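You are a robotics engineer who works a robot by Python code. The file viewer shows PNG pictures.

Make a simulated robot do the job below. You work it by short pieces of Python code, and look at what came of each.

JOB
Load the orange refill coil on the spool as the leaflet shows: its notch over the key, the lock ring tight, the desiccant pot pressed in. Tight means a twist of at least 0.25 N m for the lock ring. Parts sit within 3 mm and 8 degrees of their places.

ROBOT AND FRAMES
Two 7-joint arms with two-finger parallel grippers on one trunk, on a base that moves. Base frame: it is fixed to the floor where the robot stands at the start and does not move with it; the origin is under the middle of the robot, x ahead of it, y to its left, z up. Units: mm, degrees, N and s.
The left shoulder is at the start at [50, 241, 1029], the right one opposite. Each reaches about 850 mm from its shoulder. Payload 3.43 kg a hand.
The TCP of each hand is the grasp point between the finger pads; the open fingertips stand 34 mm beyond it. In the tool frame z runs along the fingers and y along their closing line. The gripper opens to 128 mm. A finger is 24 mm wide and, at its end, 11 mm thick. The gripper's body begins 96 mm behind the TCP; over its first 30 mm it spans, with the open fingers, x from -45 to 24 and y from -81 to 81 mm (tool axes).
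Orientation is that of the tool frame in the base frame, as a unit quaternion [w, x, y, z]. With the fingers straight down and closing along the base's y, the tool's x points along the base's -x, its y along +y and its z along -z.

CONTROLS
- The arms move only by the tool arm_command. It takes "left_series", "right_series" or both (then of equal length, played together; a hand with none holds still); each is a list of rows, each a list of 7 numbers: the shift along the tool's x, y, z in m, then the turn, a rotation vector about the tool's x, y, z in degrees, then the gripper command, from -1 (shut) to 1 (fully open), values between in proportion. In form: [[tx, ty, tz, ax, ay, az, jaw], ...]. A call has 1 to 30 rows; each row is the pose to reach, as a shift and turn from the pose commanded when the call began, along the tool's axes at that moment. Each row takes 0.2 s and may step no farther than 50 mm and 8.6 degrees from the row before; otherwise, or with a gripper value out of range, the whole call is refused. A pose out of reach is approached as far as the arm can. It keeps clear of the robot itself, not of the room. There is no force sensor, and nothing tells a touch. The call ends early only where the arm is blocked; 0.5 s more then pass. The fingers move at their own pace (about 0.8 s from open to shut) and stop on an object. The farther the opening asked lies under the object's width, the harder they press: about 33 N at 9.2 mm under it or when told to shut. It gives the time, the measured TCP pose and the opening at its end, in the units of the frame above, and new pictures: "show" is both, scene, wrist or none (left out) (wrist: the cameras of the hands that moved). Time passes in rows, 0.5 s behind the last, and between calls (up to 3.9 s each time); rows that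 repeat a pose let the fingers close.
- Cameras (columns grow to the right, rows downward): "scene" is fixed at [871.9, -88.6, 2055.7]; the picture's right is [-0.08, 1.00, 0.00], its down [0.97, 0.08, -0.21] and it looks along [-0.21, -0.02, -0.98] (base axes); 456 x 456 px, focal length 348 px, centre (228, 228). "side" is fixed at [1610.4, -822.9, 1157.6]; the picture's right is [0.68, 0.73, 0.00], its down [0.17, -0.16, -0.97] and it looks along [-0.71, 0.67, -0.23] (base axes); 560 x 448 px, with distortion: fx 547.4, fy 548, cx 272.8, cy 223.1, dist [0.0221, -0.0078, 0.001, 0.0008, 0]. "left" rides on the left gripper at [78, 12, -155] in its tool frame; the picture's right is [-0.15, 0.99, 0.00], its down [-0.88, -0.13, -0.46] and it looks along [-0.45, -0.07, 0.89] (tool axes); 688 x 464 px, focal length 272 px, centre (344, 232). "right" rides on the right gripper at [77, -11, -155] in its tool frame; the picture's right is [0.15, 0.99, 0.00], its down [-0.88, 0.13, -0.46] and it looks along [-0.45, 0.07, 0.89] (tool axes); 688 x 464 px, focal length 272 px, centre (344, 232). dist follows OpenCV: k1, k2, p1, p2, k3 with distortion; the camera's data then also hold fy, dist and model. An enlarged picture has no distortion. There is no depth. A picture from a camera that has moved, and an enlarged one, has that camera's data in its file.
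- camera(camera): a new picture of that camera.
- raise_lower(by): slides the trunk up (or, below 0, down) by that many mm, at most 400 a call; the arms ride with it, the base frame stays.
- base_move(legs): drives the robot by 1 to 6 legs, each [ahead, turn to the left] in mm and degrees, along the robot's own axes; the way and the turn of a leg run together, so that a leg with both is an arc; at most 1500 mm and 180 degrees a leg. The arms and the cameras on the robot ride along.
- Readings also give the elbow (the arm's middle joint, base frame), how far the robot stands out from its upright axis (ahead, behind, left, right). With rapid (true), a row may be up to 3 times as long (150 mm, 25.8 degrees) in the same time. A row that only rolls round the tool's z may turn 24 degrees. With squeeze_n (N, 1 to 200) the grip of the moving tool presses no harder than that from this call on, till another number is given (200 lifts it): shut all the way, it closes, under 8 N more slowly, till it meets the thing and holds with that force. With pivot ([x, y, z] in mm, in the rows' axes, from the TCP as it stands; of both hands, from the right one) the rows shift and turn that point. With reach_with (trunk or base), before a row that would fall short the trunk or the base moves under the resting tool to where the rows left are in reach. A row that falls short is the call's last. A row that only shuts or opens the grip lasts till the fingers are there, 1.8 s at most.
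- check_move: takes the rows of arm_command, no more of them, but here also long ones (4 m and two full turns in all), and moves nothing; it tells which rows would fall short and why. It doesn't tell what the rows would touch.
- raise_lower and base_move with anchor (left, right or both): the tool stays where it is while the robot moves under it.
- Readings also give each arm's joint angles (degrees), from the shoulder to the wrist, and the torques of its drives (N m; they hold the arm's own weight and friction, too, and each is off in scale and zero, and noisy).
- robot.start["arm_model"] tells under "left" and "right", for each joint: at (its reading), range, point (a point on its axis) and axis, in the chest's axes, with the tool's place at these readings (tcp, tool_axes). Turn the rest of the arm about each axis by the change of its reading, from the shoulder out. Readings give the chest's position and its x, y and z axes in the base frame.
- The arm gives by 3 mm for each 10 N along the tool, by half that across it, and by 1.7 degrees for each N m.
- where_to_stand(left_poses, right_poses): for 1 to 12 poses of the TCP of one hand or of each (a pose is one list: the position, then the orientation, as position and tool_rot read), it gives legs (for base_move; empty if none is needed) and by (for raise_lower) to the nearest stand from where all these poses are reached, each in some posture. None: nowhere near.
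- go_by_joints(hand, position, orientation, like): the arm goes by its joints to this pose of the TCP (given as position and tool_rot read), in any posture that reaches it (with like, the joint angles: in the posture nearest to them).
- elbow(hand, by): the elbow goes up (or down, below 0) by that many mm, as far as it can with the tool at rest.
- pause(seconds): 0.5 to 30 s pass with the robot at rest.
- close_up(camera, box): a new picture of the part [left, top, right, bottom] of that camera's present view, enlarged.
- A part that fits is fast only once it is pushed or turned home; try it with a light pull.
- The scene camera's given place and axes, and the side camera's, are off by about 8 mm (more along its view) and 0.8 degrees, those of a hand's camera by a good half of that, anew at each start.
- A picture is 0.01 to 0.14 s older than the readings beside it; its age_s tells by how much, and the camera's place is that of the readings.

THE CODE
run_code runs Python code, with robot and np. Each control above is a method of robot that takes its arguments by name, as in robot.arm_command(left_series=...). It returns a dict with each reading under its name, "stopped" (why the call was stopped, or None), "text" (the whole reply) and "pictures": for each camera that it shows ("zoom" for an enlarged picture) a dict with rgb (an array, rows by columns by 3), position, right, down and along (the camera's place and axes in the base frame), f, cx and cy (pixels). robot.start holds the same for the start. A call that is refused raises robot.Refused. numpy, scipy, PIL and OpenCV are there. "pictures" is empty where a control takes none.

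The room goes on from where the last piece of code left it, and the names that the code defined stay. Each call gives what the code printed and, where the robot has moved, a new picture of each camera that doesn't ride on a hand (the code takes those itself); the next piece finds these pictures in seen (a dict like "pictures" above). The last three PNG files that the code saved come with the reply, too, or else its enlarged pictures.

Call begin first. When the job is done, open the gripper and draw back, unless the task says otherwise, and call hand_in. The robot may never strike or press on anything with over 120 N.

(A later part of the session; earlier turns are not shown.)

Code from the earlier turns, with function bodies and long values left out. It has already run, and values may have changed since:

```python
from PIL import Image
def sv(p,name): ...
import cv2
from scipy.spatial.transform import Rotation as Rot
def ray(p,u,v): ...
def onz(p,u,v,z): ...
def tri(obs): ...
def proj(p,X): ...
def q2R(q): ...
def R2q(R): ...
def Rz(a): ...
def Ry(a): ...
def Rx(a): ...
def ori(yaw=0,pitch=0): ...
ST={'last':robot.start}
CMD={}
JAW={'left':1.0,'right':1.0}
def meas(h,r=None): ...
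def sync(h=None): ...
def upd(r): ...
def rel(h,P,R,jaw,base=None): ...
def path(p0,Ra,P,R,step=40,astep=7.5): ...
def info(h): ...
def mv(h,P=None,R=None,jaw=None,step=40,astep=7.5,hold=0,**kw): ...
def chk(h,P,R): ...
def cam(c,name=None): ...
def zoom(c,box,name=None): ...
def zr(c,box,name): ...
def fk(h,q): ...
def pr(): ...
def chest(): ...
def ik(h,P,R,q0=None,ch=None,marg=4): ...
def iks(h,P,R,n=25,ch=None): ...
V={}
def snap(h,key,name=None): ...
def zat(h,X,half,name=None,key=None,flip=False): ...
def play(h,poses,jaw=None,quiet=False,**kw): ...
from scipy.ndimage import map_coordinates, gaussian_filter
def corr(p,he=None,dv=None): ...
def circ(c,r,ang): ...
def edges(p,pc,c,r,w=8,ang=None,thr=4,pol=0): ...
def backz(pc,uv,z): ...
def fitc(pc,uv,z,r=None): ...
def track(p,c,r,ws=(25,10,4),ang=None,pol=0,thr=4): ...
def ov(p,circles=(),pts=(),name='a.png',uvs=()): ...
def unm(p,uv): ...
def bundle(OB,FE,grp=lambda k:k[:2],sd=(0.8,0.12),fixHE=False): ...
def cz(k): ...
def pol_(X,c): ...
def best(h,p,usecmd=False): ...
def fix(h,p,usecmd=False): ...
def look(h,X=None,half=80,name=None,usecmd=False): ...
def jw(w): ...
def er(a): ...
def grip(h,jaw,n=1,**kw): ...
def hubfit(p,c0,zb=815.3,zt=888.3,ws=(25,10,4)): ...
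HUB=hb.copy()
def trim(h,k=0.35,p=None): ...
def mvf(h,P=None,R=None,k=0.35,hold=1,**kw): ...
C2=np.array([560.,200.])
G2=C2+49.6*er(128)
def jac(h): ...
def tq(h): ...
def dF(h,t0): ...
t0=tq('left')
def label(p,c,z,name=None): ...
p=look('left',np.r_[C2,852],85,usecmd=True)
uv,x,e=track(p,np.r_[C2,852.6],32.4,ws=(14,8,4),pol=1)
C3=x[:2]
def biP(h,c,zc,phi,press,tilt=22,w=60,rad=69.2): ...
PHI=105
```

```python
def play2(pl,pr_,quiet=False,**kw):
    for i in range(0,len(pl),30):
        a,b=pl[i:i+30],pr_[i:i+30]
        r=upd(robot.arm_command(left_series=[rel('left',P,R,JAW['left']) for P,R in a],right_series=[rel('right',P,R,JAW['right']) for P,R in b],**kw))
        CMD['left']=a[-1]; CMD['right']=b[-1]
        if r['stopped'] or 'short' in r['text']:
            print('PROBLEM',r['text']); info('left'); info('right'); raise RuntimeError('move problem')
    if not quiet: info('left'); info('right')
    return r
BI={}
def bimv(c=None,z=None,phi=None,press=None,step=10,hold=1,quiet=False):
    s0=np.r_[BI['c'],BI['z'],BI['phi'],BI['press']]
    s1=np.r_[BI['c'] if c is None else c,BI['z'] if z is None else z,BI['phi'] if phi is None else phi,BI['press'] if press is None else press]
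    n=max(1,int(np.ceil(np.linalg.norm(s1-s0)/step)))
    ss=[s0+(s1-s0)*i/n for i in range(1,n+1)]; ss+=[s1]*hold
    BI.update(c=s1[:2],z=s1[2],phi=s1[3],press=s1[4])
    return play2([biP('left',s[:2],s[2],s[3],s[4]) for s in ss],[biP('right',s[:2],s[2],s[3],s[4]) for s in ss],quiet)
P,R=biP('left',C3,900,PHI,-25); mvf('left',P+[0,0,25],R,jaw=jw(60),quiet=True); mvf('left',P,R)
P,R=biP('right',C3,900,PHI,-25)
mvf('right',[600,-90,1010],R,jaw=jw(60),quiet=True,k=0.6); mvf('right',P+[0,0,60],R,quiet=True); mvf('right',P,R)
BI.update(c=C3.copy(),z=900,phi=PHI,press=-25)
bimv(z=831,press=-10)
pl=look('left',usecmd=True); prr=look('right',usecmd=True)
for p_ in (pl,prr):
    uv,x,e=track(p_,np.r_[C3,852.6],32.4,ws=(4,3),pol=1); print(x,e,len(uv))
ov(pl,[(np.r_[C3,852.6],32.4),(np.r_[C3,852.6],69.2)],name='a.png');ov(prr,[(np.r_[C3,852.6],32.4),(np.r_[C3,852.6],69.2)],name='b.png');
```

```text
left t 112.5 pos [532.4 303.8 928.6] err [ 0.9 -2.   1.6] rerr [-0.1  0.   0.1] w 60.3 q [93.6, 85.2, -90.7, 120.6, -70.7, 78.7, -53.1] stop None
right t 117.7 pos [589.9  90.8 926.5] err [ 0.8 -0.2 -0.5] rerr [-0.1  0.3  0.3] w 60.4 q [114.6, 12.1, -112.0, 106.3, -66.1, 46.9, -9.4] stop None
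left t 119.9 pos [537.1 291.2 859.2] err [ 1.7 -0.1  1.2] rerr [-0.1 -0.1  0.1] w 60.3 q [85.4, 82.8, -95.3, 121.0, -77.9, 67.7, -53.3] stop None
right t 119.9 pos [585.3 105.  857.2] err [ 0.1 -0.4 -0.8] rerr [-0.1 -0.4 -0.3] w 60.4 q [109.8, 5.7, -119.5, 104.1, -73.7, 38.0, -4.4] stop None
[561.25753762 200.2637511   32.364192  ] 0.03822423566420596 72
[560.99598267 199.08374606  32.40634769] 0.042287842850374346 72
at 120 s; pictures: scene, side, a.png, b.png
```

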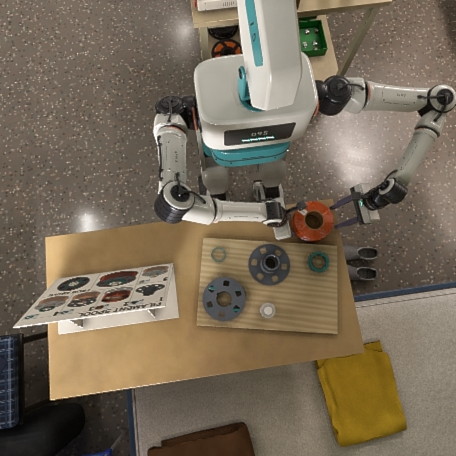

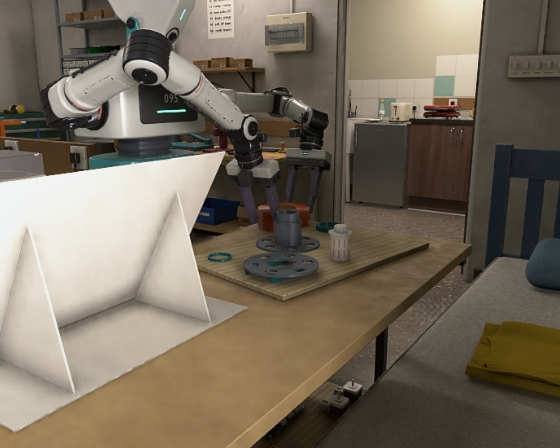

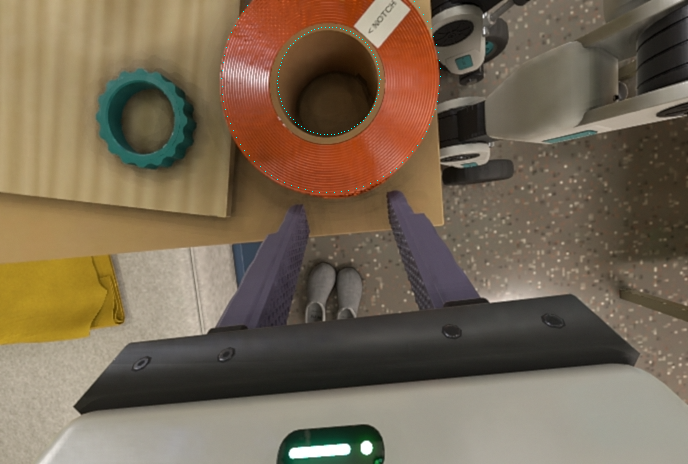

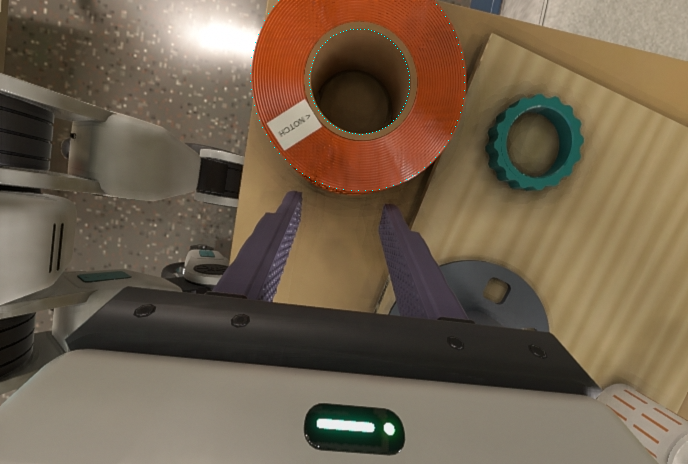

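```python
trim('left',0.3,pl); trim('right',0.3,prr)
bimv(c=np.array([560.8,199.2]),press=-3,step=4,quiet=True)
T0={h:tq(h) for h in ('left','right')}
def rep():
    out=[]
    for h in ('left','right'):
        out.append((h[0],(meas(h)[0]-CMD[h][0]).round(1).tolist(),dF(h,T0[h])[:3].round(0).tolist(),ST['last'][h+'_grip_width']))
    print(round(BI['z'],1),BI['press'],out)
for pz in (0,2,4,5.5):
    bimv(press=pz,step=2,quiet=True); rep()
```

```text
831.0 0.0 [('l', [-0.2, 0.4, 0.4], [3.0, -1.0, -0.0], 60.3), ('r', [1.1, -0.0, 0.8], [-2.0, -4.0, -0.0], 60.4)]
831.0 2.0 [('l', [-0.7, 2.4, 0.2], [1.0, 4.0, -1.0], 60.4), ('r', [-0.2, -1.4, 0.5], [-0.0, -4.0, -0.0], 60.6)]
831.0 4.0 [('l', [-1.1, 4.2, 0.3], [-3.0, 10.0, -1.0], 60.4), ('r', [0.3, -3.3, 0.4], [2.0, -10.0, 1.0], 60.7)]
831.0 5.5 [('l', [-1.4, 5.4, 0.4], [-5.0, 13.0, -1.0], 60.4), ('r', [0.7, -4.5, 0.4], [4.0, -11.0, 2.0], 60.7)]
at 123 s; pictures: scene, side
```

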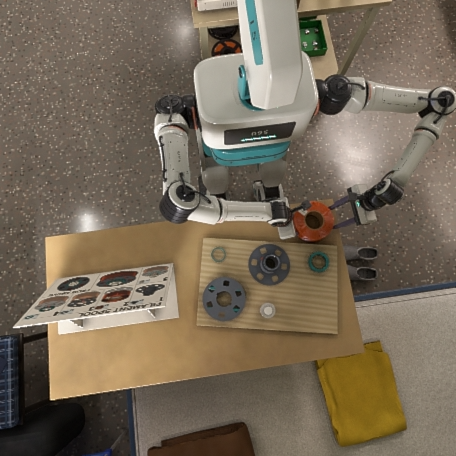

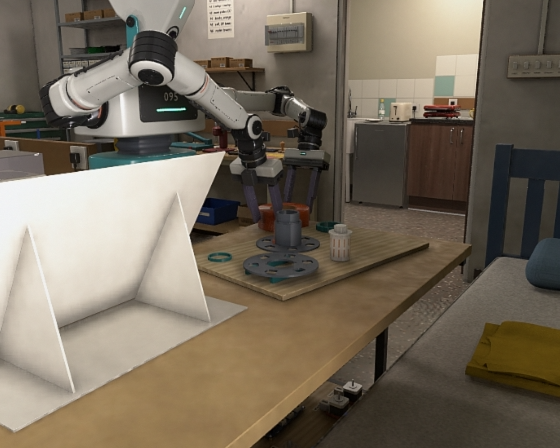

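```python
bimv(press=8.5,step=1.5,quiet=True); rep()
def incam(h):
    p=look(h); P,R=p['tool']; 
    c=BI['c']; z=BI['z']+21.6
    uv,x,e=track(p,np.r_[c,z],32.4,ws=(7,4,3),pol=1)
    zz=z+(p['position'][2]-z)*(1-32.42/x[2])
    x2,e=fitc(corr(p),uv,zz)
    return np.r_[x2[:2],zz].round(1),uv.mean(0).round(2),p
print([incam(h)[:2] for h in ('left','right')])
bimv(z=841,step=3,quiet=True); rep()
print([incam(h)[:2] for h in ('left','right')])
upd(robot.pause(seconds=4)); rep()
print([incam(h)[:2] for h in ('left','right')])
look('left',name='a.png');
```

```text
831.0 8.5 [('l', [-2.6, 8.2, 0.8], [-6.0, 20.0, -0.0], 60.2), ('r', [2.1, -7.8, 0.8], [1.0, -19.0, 1.0], 60.7)]
[(array([561.1, 200.9, 852.9]), array([329.  ,  97.72])), (array([561.5, 199. , 853. ]), array([358.75,  99.6 ]))]
841.0 8.5 [('l', [-1.3, 6.9, -0.5], [-6.0, 15.0, -4.0], 60.7), ('r', [0.9, -7.0, -3.7], [4.0, -16.0, -3.0], 60.7)]
[(array([562.4, 200. , 859.7]), array([329.14,  98.01])), (array([561.3, 199.1, 859.6]), array([358.94,  99.39]))]
841.0 8.5 [('l', [-1.3, 7.0, -0.5], [-6.0, 16.0, -3.0], 60.7), ('r', [0.9, -6.9, -3.8], [4.0, -16.0, -3.0], 60.7)]
[(array([562.5, 200. , 859.6]), array([329.17,  98.03])), (array([561.3, 199.1, 859.6]), array([358.95,  99.42]))]
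at 129 s; pictures: scene, side, a.png
```

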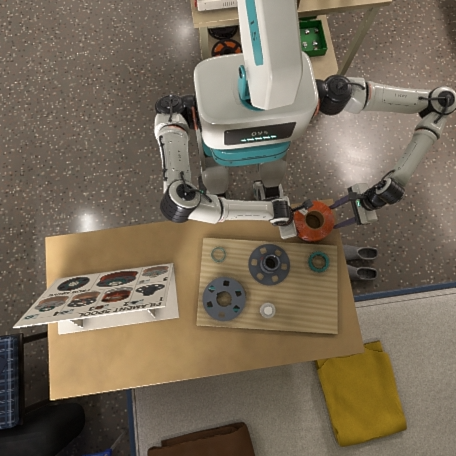

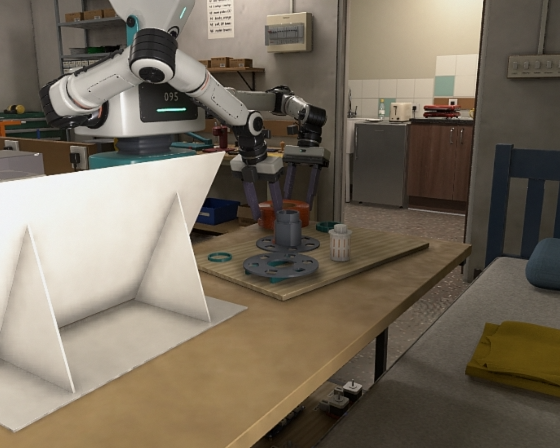

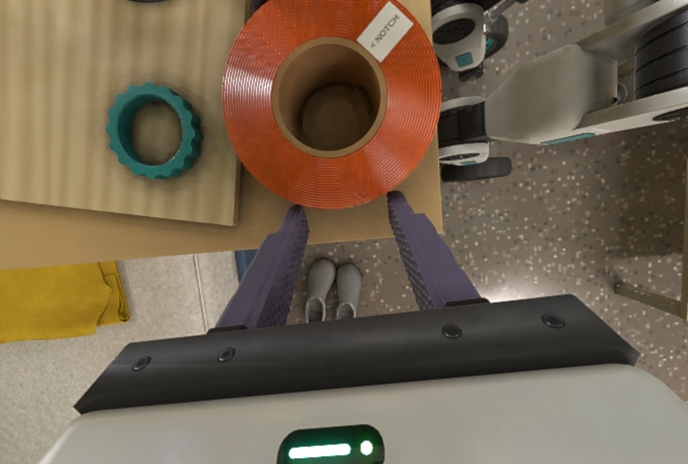

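```python
bimv(press=10,quiet=True,hold=0)
bimv(z=940,step=8,quiet=True); rep(); print([incam(h)[:2] for h in ('left','right')])
bimv(c=(C3+HUB)/2,step=8,quiet=True); rep(); print([incam(h)[:2] for h in ('left','right')])
look('left',name='a.png'); look('right',name='b.png');
```

```text
940.0 10.0 [('l', [-1.9, 9.4, -1.4], [-15.0, 21.0, -6.0], 60.7), ('r', [2.6, -7.7, -2.4], [1.0, -21.0, -4.0], 60.8)]
[(array([562.1, 199.8, 958.1]), array([323.57,  79.9 ])), (array([561.1, 198.9, 959.3]), array([366.14,  86.83]))]
940.0 10.0 [('l', [-3.7, 8.3, -2.6], [-13.0, 23.0, -12.0], 60.8), ('r', [3.3, -9.3, -1.3], [3.0, -23.0, -6.0], 60.9)]
[(array([643.7, 125.5, 958.9]), array([324.87,  83.65])), (array([645.5, 123.9, 958.7]), array([368.17,  96.93]))]
at 136 s; pictures: scene, side, a.png, b.png
```

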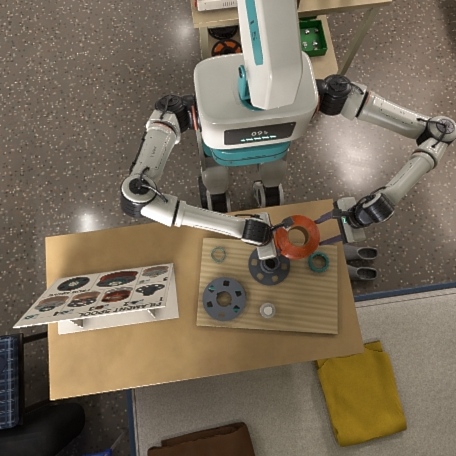

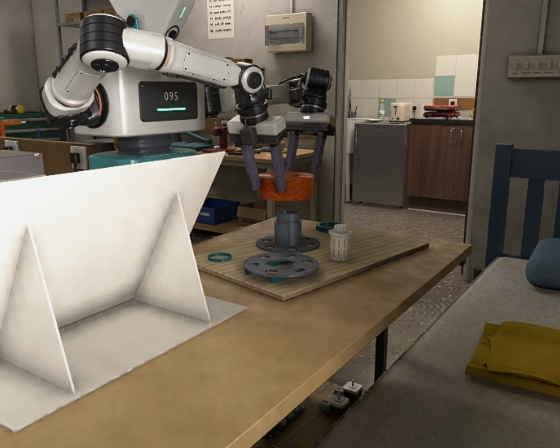

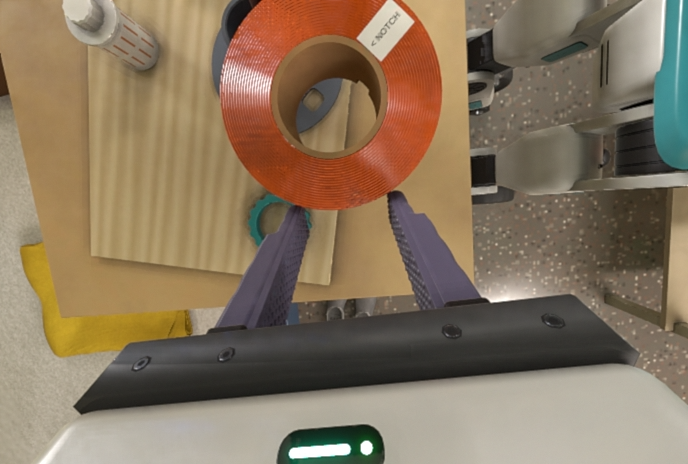

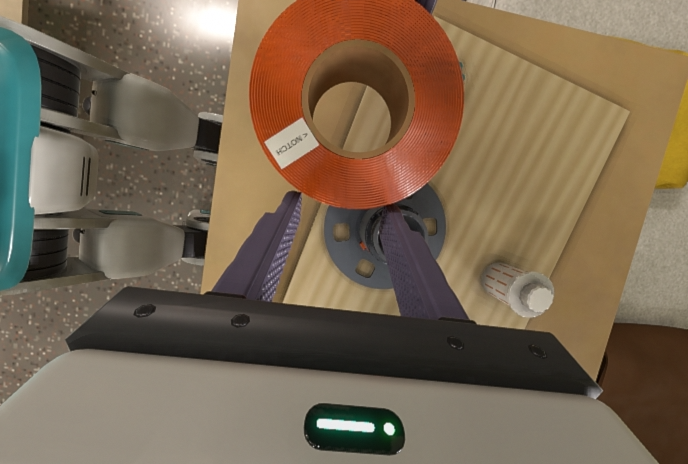

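```python
bimv(c=HUB+[0.3,0],step=8,quiet=True); bimv(z=930,step=5,quiet=True); rep()
def meas_coil(h,name=None):
    p=look(h,np.r_[BI['c'],BI['z']+19],75)
    c=BI['c']; z=BI['z']+19
    uv,x,e=track(p,np.r_[c,z],37.0,ws=(10,5,3),pol=0) if 0 else track(p,np.r_[c,z],32.4,ws=(10,5,3),pol=1)
    zz=z+(p['position'][2]-z)*(1-32.42/x[2]); x2,e=fitc(corr(p),uv,zz)
    a=label(p,x2[:2],zz)
    print(h,'coil',x2[:2].round(1),round(zz,1),round(e,2),len(uv),'label',a)
    if name: ov(p,[(np.r_[x2[:2],zz],32.4),(np.r_[HUB,888.3],21.8),(np.r_[HUB,888.3],26.5),(np.r_[x2[:2],zz-53],32.4)],name=name)
    return p,x2[:2],zz,a[0]
ml=meas_coil('left','a.png'); mr=meas_coil('right','b.png')
zoom('side',[240,165,350,265],'c.png');
```

```text
930.0 10.0 [('l', [-0.9, 9.3, -3.9], [-7.0, 20.0, -14.0], 60.8), ('r', [2.0, -7.9, -1.8], [4.0, -22.0, -7.0], 60.9)]
left coil [730.2  52.4] 949.5 0.09 69 label (-125.9, 443.875)
right coil [729.8  50.9] 947.4 0.06 49 label (-125.1, 560.0)
at 140 s; pictures: scene, side, a.png, b.png, c.png
```

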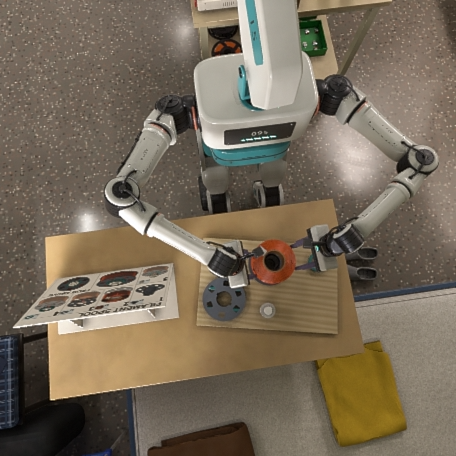

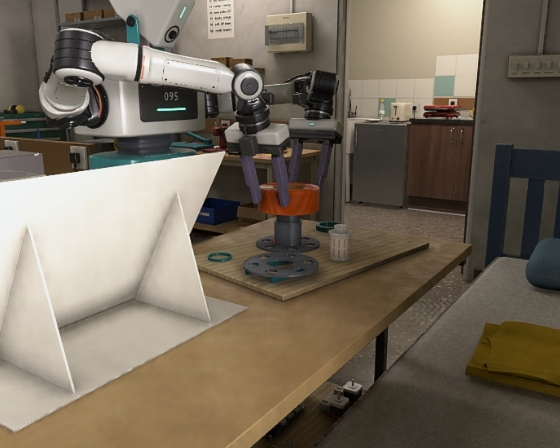

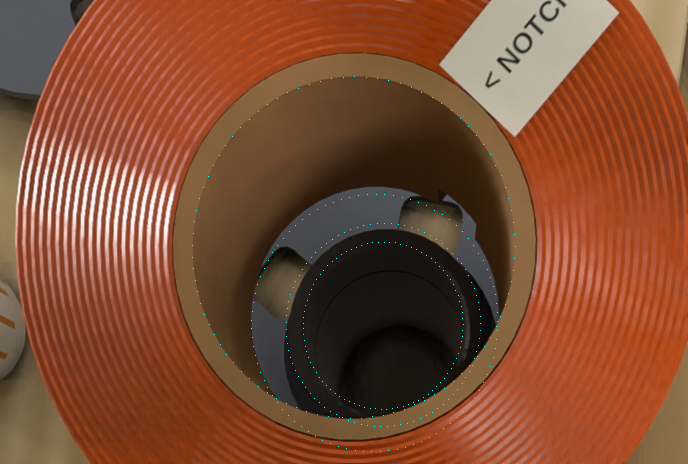

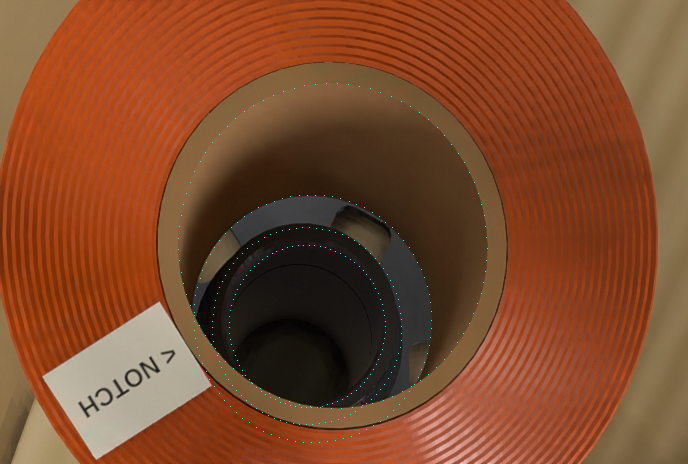

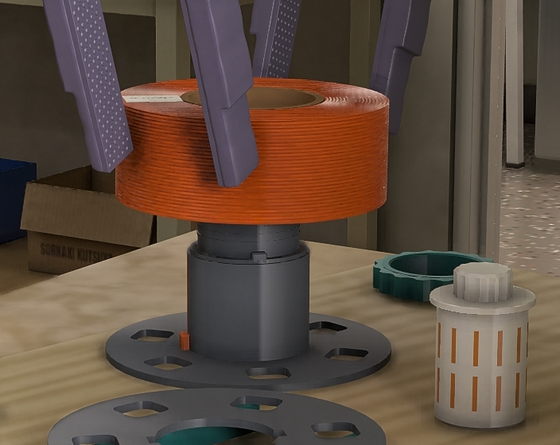

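```python
bimv(c=BI['c']+[-1.5,0.8],phi=PHI+1,quiet=True)
bimv(z=909,step=4,quiet=True); rep()
ml=meas_coil('left'); mr=meas_coil('right')
def bright(im,g=0.55): return (255*(im/255.)**g).astype(np.uint8)
ims=[]
for p,c,zz,a in (ml,mr):
    q=dict(p); q['rgb']=bright(p['rgb'])
    ims.append(ov(q,[(np.r_[c,zz],32.4),(np.r_[HUB,888.3],21.8),(np.r_[HUB,888.3],26.5),(np.r_[c,zz-53],32.4)],name=None))
Image.fromarray(np.hstack(ims)).save('a.png')
zoom('side',[240,175,350,265],'c.png');
```

```text
909.0 10.0 [('l', [-0.2, 8.3, -4.4], [-13.0, 22.0, -14.0], 60.9), ('r', [2.3, -9.2, -1.8], [8.0, -20.0, -7.0], 61.1)]
left coil [730.1  52.2] 927.1 0.05 72 label (-125.1, 432.875)
right coil [728.6  51.3] 926.3 0.06 49 label (-124.2, 557.875)
at 143 s; pictures: scene, side, a.png, c.png
```

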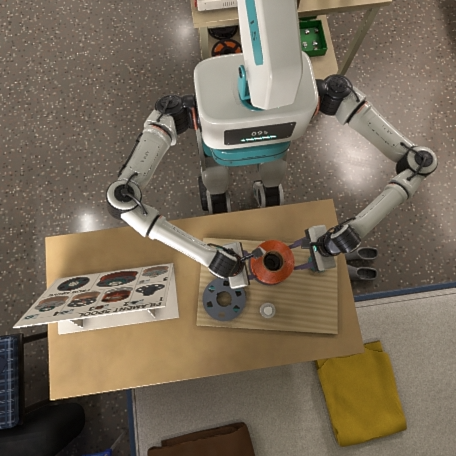

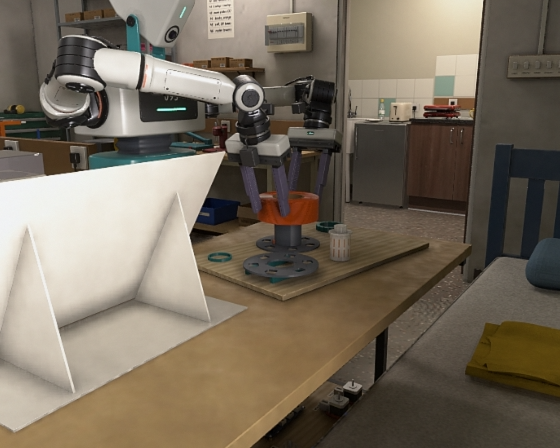

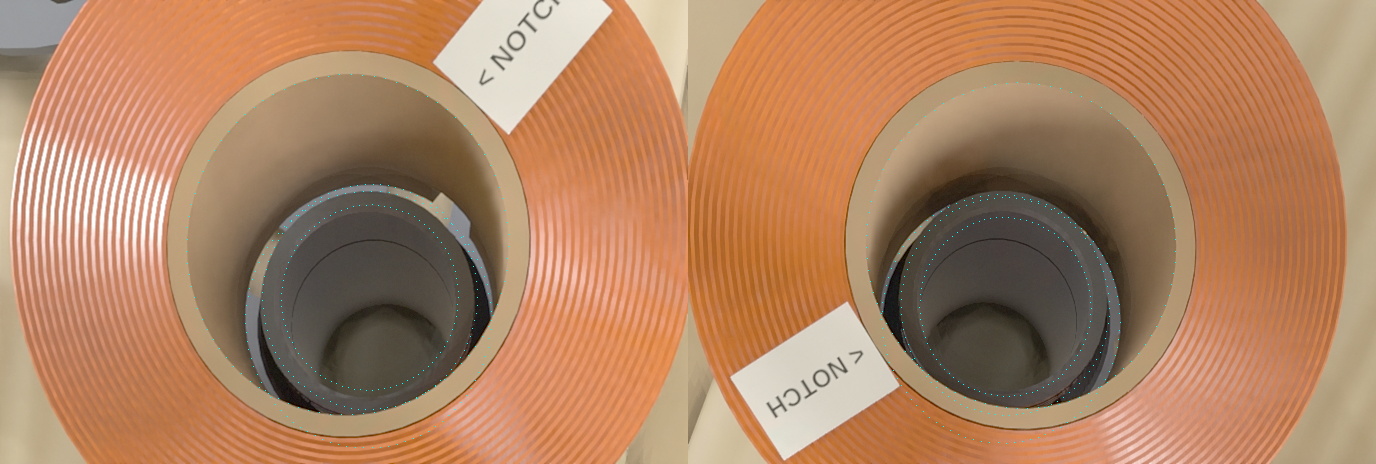

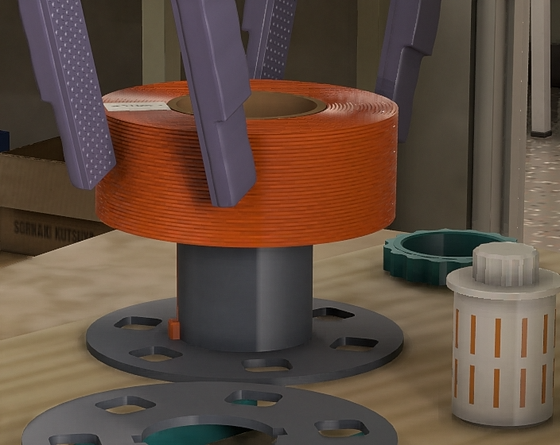

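```python
bimv(c=BI['c']+[-1.2,0],quiet=True)
bimv(z=907,quiet=True)
T0={h:tq(h) for h in ('left','right')}; e0=np.mean([(meas(h)[0]-CMD[h][0])[2] for h in T0])
def lower(zs,lim=2.8):
    for z in zs:
        bimv(z=z,step=3,quiet=True); rep()
        e=np.mean([(meas(h)[0]-CMD[h][0])[2] for h in T0])-e0
        if e>lim: print('held up',e); return False
    return True
lower([904,901,898,895,890,884,876,868,862])
ml=meas_coil('left','a.png'); mr=meas_coil('right')
zoom('side',[240,185,350,275],'c.png');
```

```text
904.0 10.0 [('l', [-2.1, 9.0, -4.3], [3.0, 1.0, -0.0], 60.9), ('r', [4.4, -9.4, -2.4], [-2.0, -1.0, -0.0], 61.1)]
901.0 10.0 [('l', [-1.6, 8.6, -4.3], [2.0, -1.0, -0.0], 60.9), ('r', [2.4, -9.7, -3.2], [3.0, 3.0, -0.0], 61.1)]
898.0 10.0 [('l', [-0.4, 8.8, -4.0], [-0.0, 0.0, -0.0], 60.9), ('r', [3.1, -9.7, -2.3], [-0.0, -1.0, 0.0], 61.1)]
895.0 10.0 [('l', [-1.7, 9.1, -3.6], [6.0, -0.0, -0.0], 60.9), ('r', [3.0, -8.1, -1.2], [-1.0, -0.0, -0.0], 61.1)]
890.0 10.0 [('l', [-1.8, 8.9, -2.9], [2.0, 1.0, -0.0], 60.9), ('r', [3.6, -9.1, -1.6], [3.0, 1.0, 0.0], 61.1)]
884.0 10.0 [('l', [-1.0, 9.2, -4.3], [6.0, -0.0, -0.0], 60.9), ('r', [4.5, -8.6, -2.2], [-1.0, 0.0, -0.0], 61.1)]
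876.0 10.0 [('l', [-1.1, 8.5, -4.8], [3.0, -0.0, -1.0], 60.9), ('r', [4.3, -8.2, -0.8], [2.0, 1.0, -0.0], 61.1)]
868.0 10.0 [('l', [-1.3, 10.0, -3.1], [4.0, 0.0, -1.0], 60.9), ('r', [3.7, -8.4, -1.4], [2.0, 1.0, -0.0], 61.1)]
862.0 10.0 [('l', [-1.4, 9.7, -4.3], [5.0, 2.0, -1.0], 60.9), ('r', [4.2, -7.5, -1.5], [3.0, 0.0, -0.0], 61.1)]
left coil [728.4  52.7] 880.8 0.09 72 label (-125.2, 424.875)
right coil [728.4  52.2] 880.3 0.05 72 label (-124.1, 558.125)
at 150 s; pictures: scene, side, a.png, c.png
```

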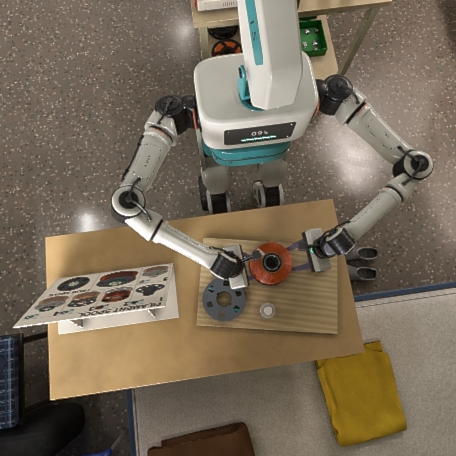

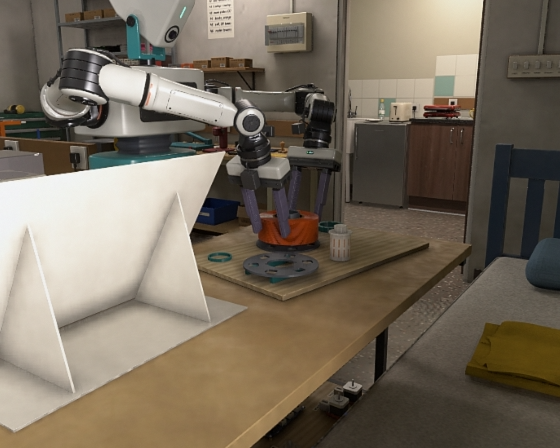

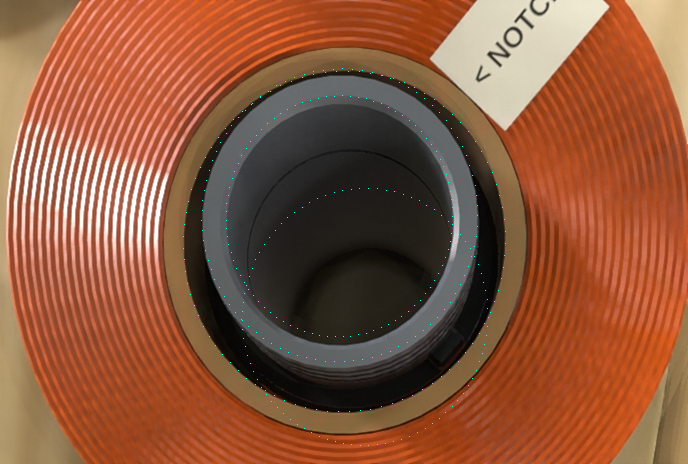

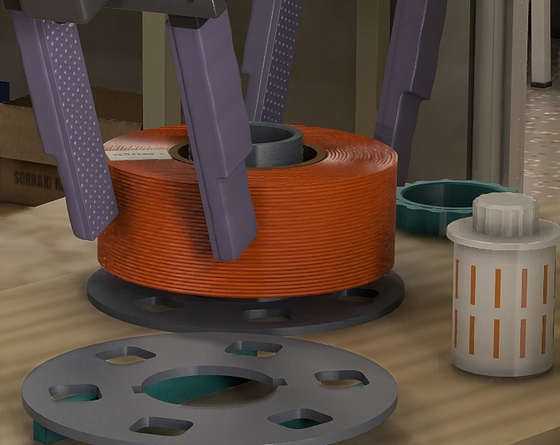

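```python
lower([859,856,853,851,849,847.5,846])
ml=meas_coil('left','a.png'); mr=meas_coil('right')
zoom('side',[240,185,350,275],'c.png');
```

```text
859.0 10.0 [('l', [-0.8, 9.5, -2.8], [7.0, 1.0, -0.0], 60.9), ('r', [2.8, -8.7, -1.3], [3.0, -0.0, -1.0], 61.1)]
856.0 10.0 [('l', [-1.6, 8.7, -3.5], [9.0, -0.0, -0.0], 60.9), ('r', [3.3, -8.2, -1.4], [2.0, 1.0, -0.0], 61.1)]
853.0 10.0 [('l', [0.4, 10.0, -2.8], [4.0, 1.0, -1.0], 60.9), ('r', [4.0, -9.7, -1.4], [3.0, -0.0, -0.0], 61.1)]
851.0 10.0 [('l', [-1.9, 9.0, -2.9], [6.0, -1.0, -0.0], 60.9), ('r', [3.1, -8.6, -3.0], [6.0, 3.0, -1.0], 61.1)]
849.0 10.0 [('l', [-1.9, 8.9, -1.1], [8.0, -1.0, 3.0], 60.9), ('r', [2.6, -10.0, -0.5], [7.0, 4.0, 0.0], 61.1)]
847.5 10.0 [('l', [-1.9, 9.0, 0.3], [7.0, 0.0, 4.0], 60.9), ('r', [2.6, -10.0, 0.9], [2.0, -0.0, 2.0], 61.2)]
held up 3.6499999999999773
left coil [728.2  51.2] 869.0 0.04 56 label (-125.5, 371.125)
right coil [727.4  49.6] 869.9 0.06 56 label (-123.8, 549.25)
at 153 s; pictures: scene, side, a.png, c.png
```

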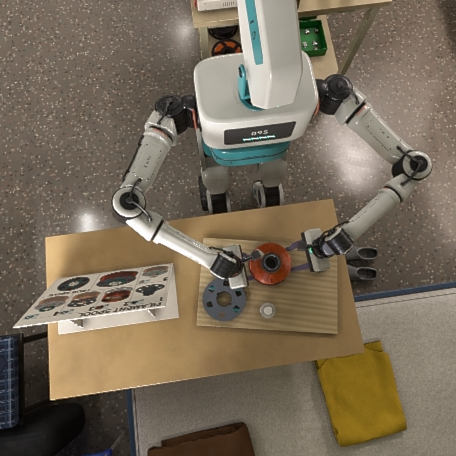

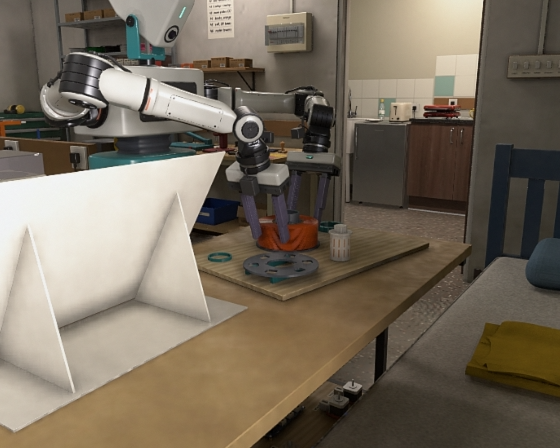

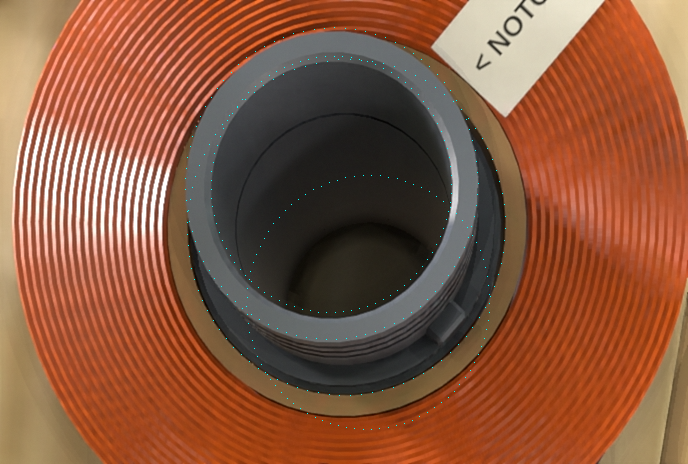

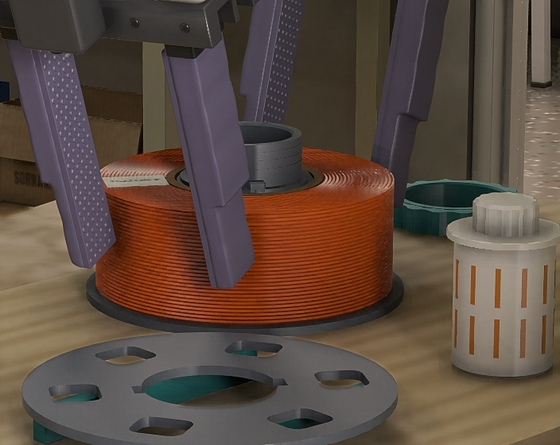

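```python
bimv(z=848,press=0,step=2.5,quiet=True)
bimv(press=-20,step=6,quiet=True)
bimv(z=930,press=-40,step=20)
for h in ('left','right'): trim(h,0.5,cam(h))
mvf('left',[640,330,1030],ori(60),jaw=1,quiet=True)
mvf('right',[729,45,975],ori(-75),jaw=1)
p=look('right',np.r_[HUB,870],70,'a.png',usecmd=True); pS=p
uv2,x2,e2=track(p,np.r_[HUB,888.3],21.8,ws=(14,7,3),pol=1,thr=2.5); print(x2,e2)
print(label(p,x2[:2],868.5))
zoom('side',[240,185,350,275],'c.png');
```

```text
left t 157.2 pos [689.3 172.1 957.2] err [-2.3 -0.4  0.2] rerr [ 0.  -0.1  0. ] w 60.1 q [94.5, 46.3, -88.6, 98.5, -73.9, 75.8, -35.0] stop None
right t 157.2 pos [761.3 -68.8 956.5] err [ 0.1  1.4 -0.5] rerr [-0.  -0.  -0.2] w 60.3 q [108.6, 37.2, -109.6, 89.8, -58.5, 67.1, -49.2] stop None
right t 161.0 pos [729.8  42.8 974.5] err [ 0.8 -2.2 -0.5] rerr [-0.  -0.4  0.2] w 127.8 q [114.8, 4.4, -111.9, 73.5, -60.5, 79.8, -31.4] stop None
[728.73624533  50.58861422  21.73180676] 0.02704959545104657
(-124.4, 549.5)
at 161 s; pictures: scene, side, a.png, c.png
```

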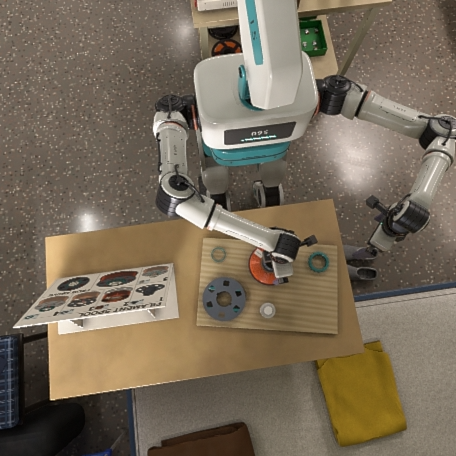

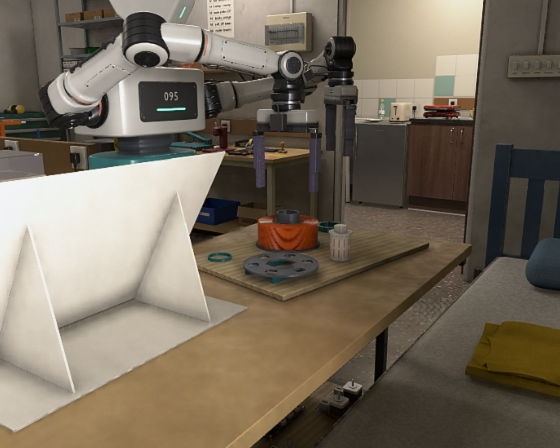

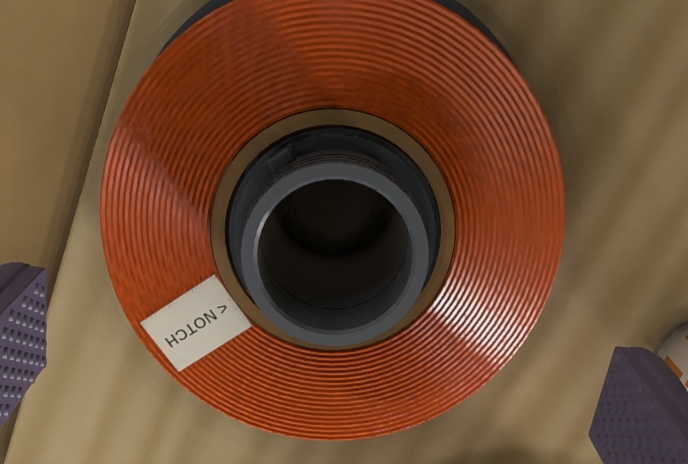

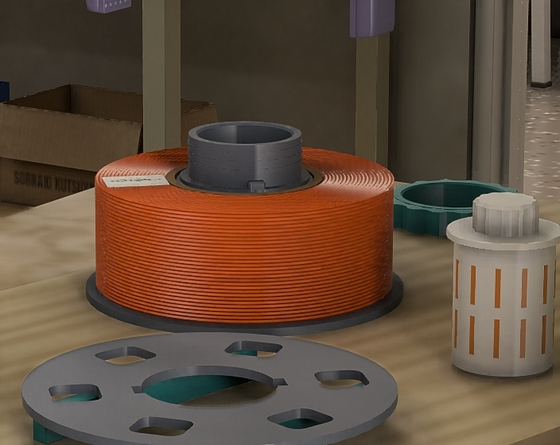

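```python
HUB=(HUB+x2[:2])/2
FL=np.array([863.,-99.]); 
def flP(c,zc,lean,tilt=28):
    R=ori(lean+180,-tilt)   # fingers lean toward er(lean), camera on top; lowest corner is tool (-12,.,34)
    return np.r_[c,zc]-R@np.array([-12,0,34.]),R
for c,z,l in [(FL,880,26),(FL,820,26),(HUB,900,118),(HUB,868,118)]:
    P,R=flP(c,z,l); print(P.round(0),R[:,2].round(2),R[:,0].round(2),ik('right',P,R,q0=[110,20,-110,80,-60,70,20]))
mvf('right',[745,-40,1000],ori(-154),quiet=True)
P,R=flP(FL,900,26); mvf('right',P,R,jaw=jw(100),hold=2)
p=look('right',np.r_[FL,826],95,'a.png',usecmd=True); pF=p
def rect(p,c,z,half=85,s=0.25,name=None):
    pc=corr(p); N=int(2*half/s)+1
    g=(np.arange(N)-N//2)*s; X=np.stack(np.meshgrid(c[0]+g,c[1]+g,indexing='ij')+(np.full((N,N),z),),-1)
    uv=proj(pc,X.reshape(-1,3)).reshape(N,N,2).astype(np.float32)-0.5
    im=cv2.remap(p['rgb'],uv[...,0],uv[...,1],cv2.INTER_LINEAR)
    if name: Image.fromarray(im).save(name)
    return im
Image.fromarray(np.hstack([rect(pF,FL,829),rect(V['R3f'],FL,829)])).save('b.png')
```

```text
[ 858. -101.  916.] [ 0.42  0.21 -0.88] [0.79 0.39 0.47] (array([ 110.,   36., -119.,   97.,  -98.,   52.,   51.]), 0.0)
[ 858. -101.  856.] [ 0.42  0.21 -0.88] [0.79 0.39 0.47] (array([ 101.,   36., -118.,   96., -107.,   49.,   55.]), 0.0)
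[731.  46. 936.] [-0.22  0.41 -0.88] [-0.41  0.78  0.47] (array([ 96.,  22., -97.,  79., -62.,  69., -54.]), 0.0)
[731.  46. 904.] [-0.22  0.41 -0.88] [-0.41  0.78  0.47] (array([ 93.,  22., -98.,  79., -63.,  66., -55.]), 0.0)
right t 165.1 pos [ 857.2 -100.   935.3] err [-1.   1.4 -0.4] rerr [-0.2  0.2 -0.1] w 99.8 q [116.7, 34.3, -124.8, 96.8, -91.6, 49.6, 49.8] stop None
at 165 s; pictures: scene, side, a.png, b.png
```

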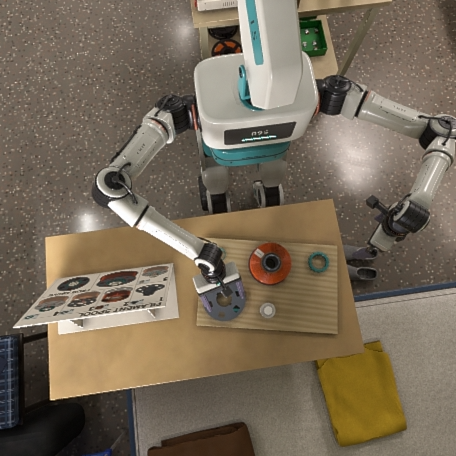

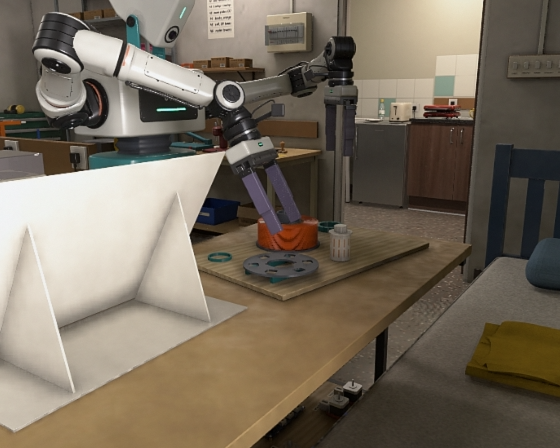

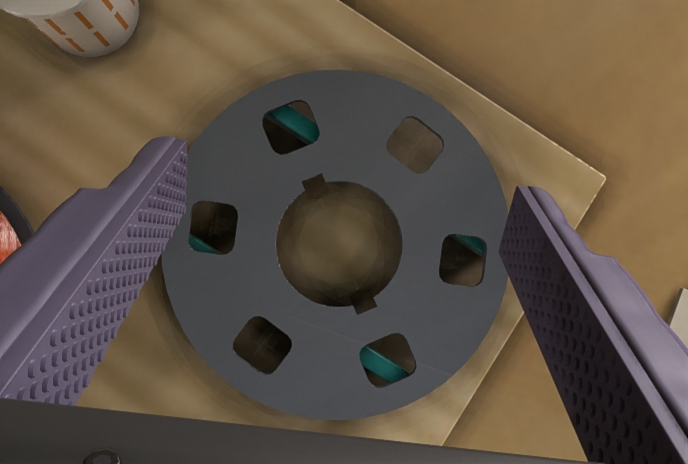

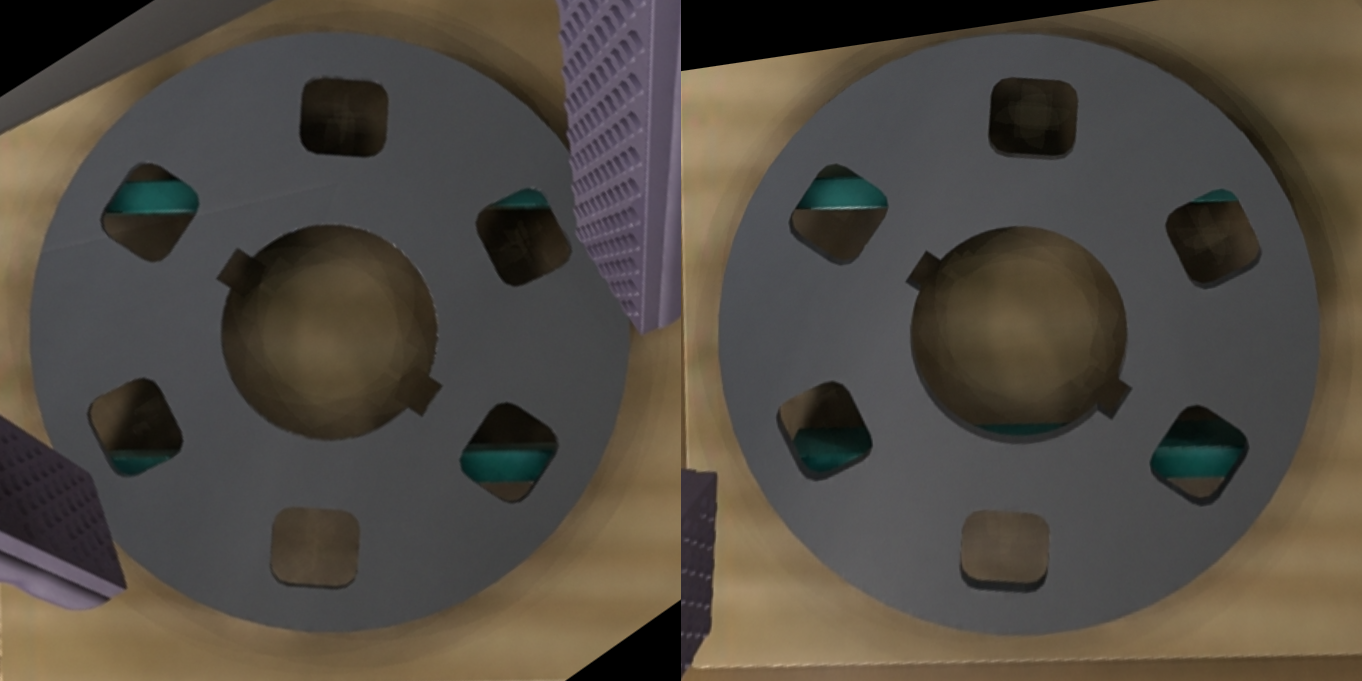

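```python
def chan(p,kind='gray'):
    q=dict(p); f=p['rgb'].astype(float)
    g=np.clip(128+300*(f[...,2]-f[...,0])/(f.sum(2)/3+8)*0.5,0,255)
    q['rgb']=np.repeat(g[...,None],3,2); q.pop('sm',None); return q
def flfit(p,c,z,a0,name=None):
    q=chan(p)
    uv,x,e=track(q,np.r_[c,z],75,ws=(14,7,4),pol=-1,thr=4)
    zz=z+(p['position'][2]-z)*(1-75/x[2]); x,e=fitc(corr(p),uv,zz)
    im=rect(q,x[:2],zz)[...,0].astype(float); N=im.shape[0]
    angs=np.arange(-8,8.01,0.1); sc_=[]
    rr,tt=np.meshgrid(np.arange(47,62,1.5),np.r_[np.arange(-10.5,-8,0.5),np.arange(8.5,11,0.5),np.arange(-13.5,-11,0.5),np.arange(11.5,14,0.5)])
    sg=np.where(abs(tt)<11,-1,1)
    for da in angs:
        s=0
        for k in range(6):
            e1=er(a0+da+60*k); e2=er(a0+da+60*k+90)
            s+=(sg*np.clip(map_coordinates(im,[(rr*e1[0]+tt*e2[0])*4+N//2,(rr*e1[1]+tt*e2[1])*4+N//2],order=1),100,140)).sum()
        sc_.append(s)
    a=a0+angs[np.argmax(sc_)]
    print('flange',x[:2].round(2),'z',round(zz,1),'res',round(e,2),len(uv),'ang',round(a,1))
    if name: ov(p,[(np.r_[x[:2],zz],27)],pts=[np.r_[x[:2]+r_*er(a+60*k)+t*er(a+60*k+90),zz] for k in range(6) for r_,t in((44,0),(64,0),(54,11),(54,-11))],uvs=[uv],name=name)
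    return x[:2],zz,a
FL,zF,aF=flfit(pF,[861,-101.5],829,56)
P,R=flP(FL-3.5*er(aF-30),845,aF-30); mvf('right',P,R,jaw=jw(94),step=15,hold=2)
p=look('right',np.r_[FL,829],115,usecmd=True)
c_,z_,a_=flfit(p,FL,829,56,'a.png')
Pb,Rb=p['tool']; print('corner mid',Pb+Rb@np.array([-12,0,34.]),'cmd',CMD['right'][0]+CMD['right'][1]@np.array([-12,0,34.]))
```

```text
flange [ 860.87 -101.66] z 829.0 res 0.1 61 ang 56.0
right t 166.4 pos [ 853.7 -104.7  881.6] err [0.8 0.8 0.9] rerr [-0.2  0.2 -0.1] w 94.3 q [109.4, 35.4, -124.2, 97.8, -100.8, 47.2, 54.7] stop None
flange [ 860.83 -101.4 ] z 828.9 res 0.09 55 ang 56.1
corner mid [ 858.06060323 -102.79522072  845.35857017] cmd [ 857.85932959 -103.03686057  845.16041324]
at 166 s; pictures: scene, side, a.png
```

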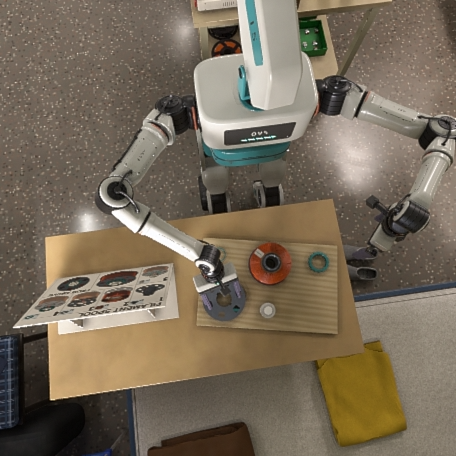

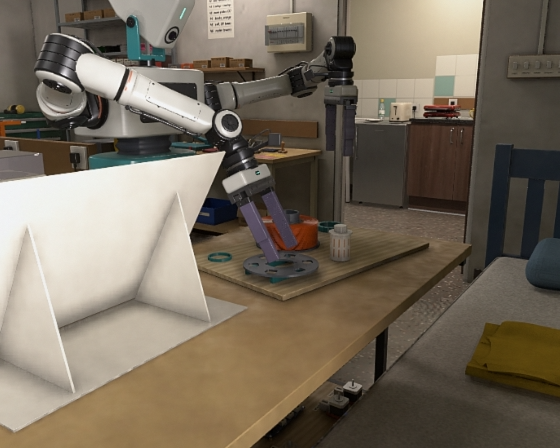

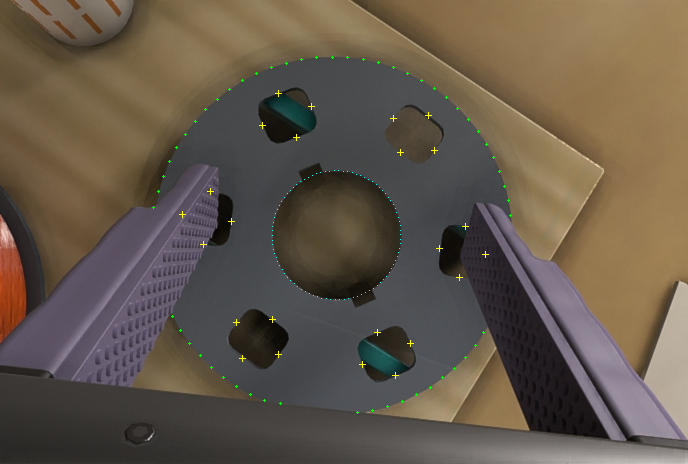

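```python
FL=c_; aF=56.0; LEAN=aF-30
def flmv(c,z,lean,**kw):
    P,R=flP(np.array(c)-3.5*er(lean),z,lean); return mv('right',P,R,**kw)
flmv(FL,833,LEAN,step=5,hold=1,quiet=True); t0=tq('right')
for z in (830,827.5,825,823):
    flmv(FL,z,LEAN,quiet=True); f=dF('right',t0); print(z,(meas('right')[0]-CMD['right'][0]).round(1),f[:3].round(1))
    if f[2]>4: break
p=look('right',np.r_[FL,829],115,'a.png')
zoom('side',[235,230,325,302],'c.png');
```

```text
830 [-1.4 -1.4  0.5] [ 2.2  2.1 -0.6]
827.5 [-0.9 -1.1 -0.2] [-0.5 -1.   0.4]
825 [-0.1 -1.   1.1] [1.  1.8 0.2]
823 [-1.3 -0.5  0.4] [-0.3 -0.4  0.5]
at 169 s; pictures: scene, side, a.png, c.png
```

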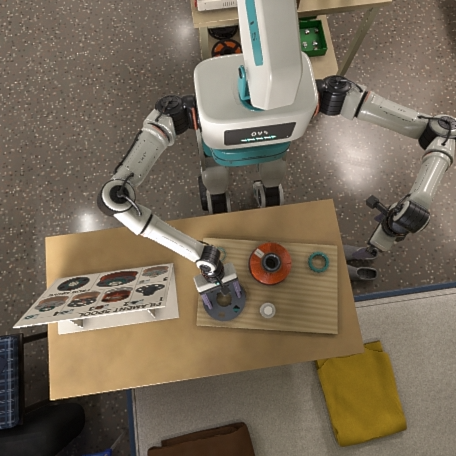

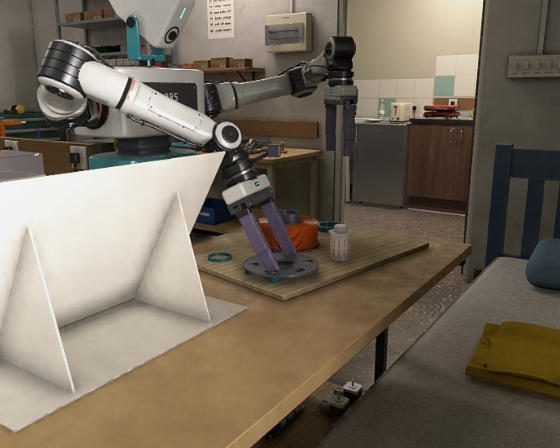

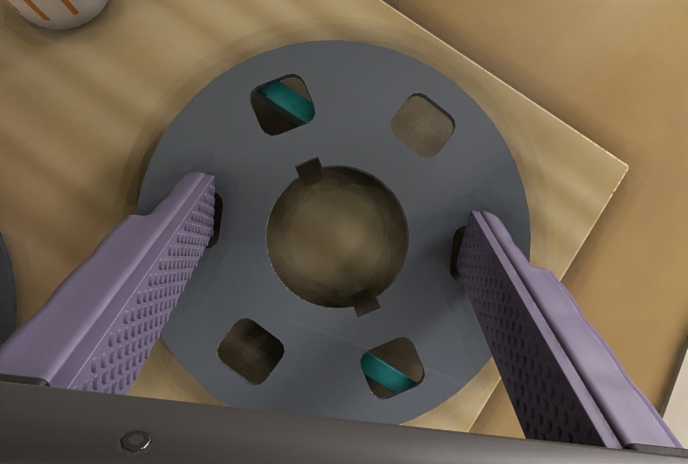

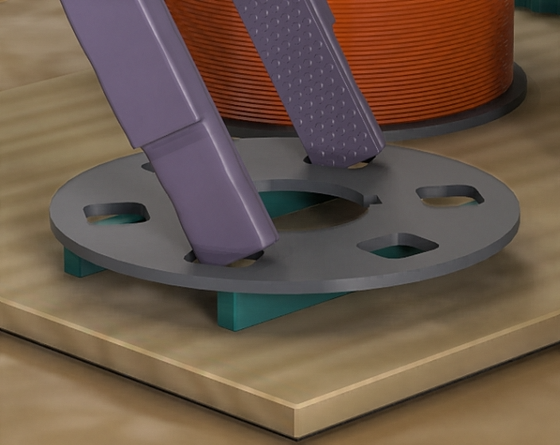

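```python
flmv(FL,822.2,LEAN,quiet=True); print(dF('right',t0)[:3].round(1))
grip('right',-1,n=2,squeeze_n=20)
p=look('right',np.r_[FL,829],115); flfit(p,FL,829,56)
flmv(FL,832,LEAN,step=3,hold=1)
p=look('right',np.r_[FL,839],115); flfit(p,FL,839,56,'a.png')
zoom('side',[235,225,325,297],'c.png');
```

```text
[-0.3 -0.6  0.7]
right t 170.9 pos [ 852.6 -105.9  859. ] err [-0.3 -0.6  1.1] rerr [0.3 0.  0.2] w 88.5 q [106.7, 35.4, -124.9, 97.6, -104.5, 45.2, 57.0] stop None
flange [ 860.37 -102.27] z 829.0 res 0.08 48 ang 57.0
right t 172.0 pos [ 852.8 -104.5  868.3] err [-0.1  0.8  0.6] rerr [0.3 0.  0.2] w 88.5 q [107.7, 35.6, -124.3, 97.8, -103.2, 46.1, 56.0] stop None
flange [ 861.5  -100.45] z 838.1 res 0.1 48 ang 57.1
at 172 s; pictures: scene, side, a.png, c.png
```

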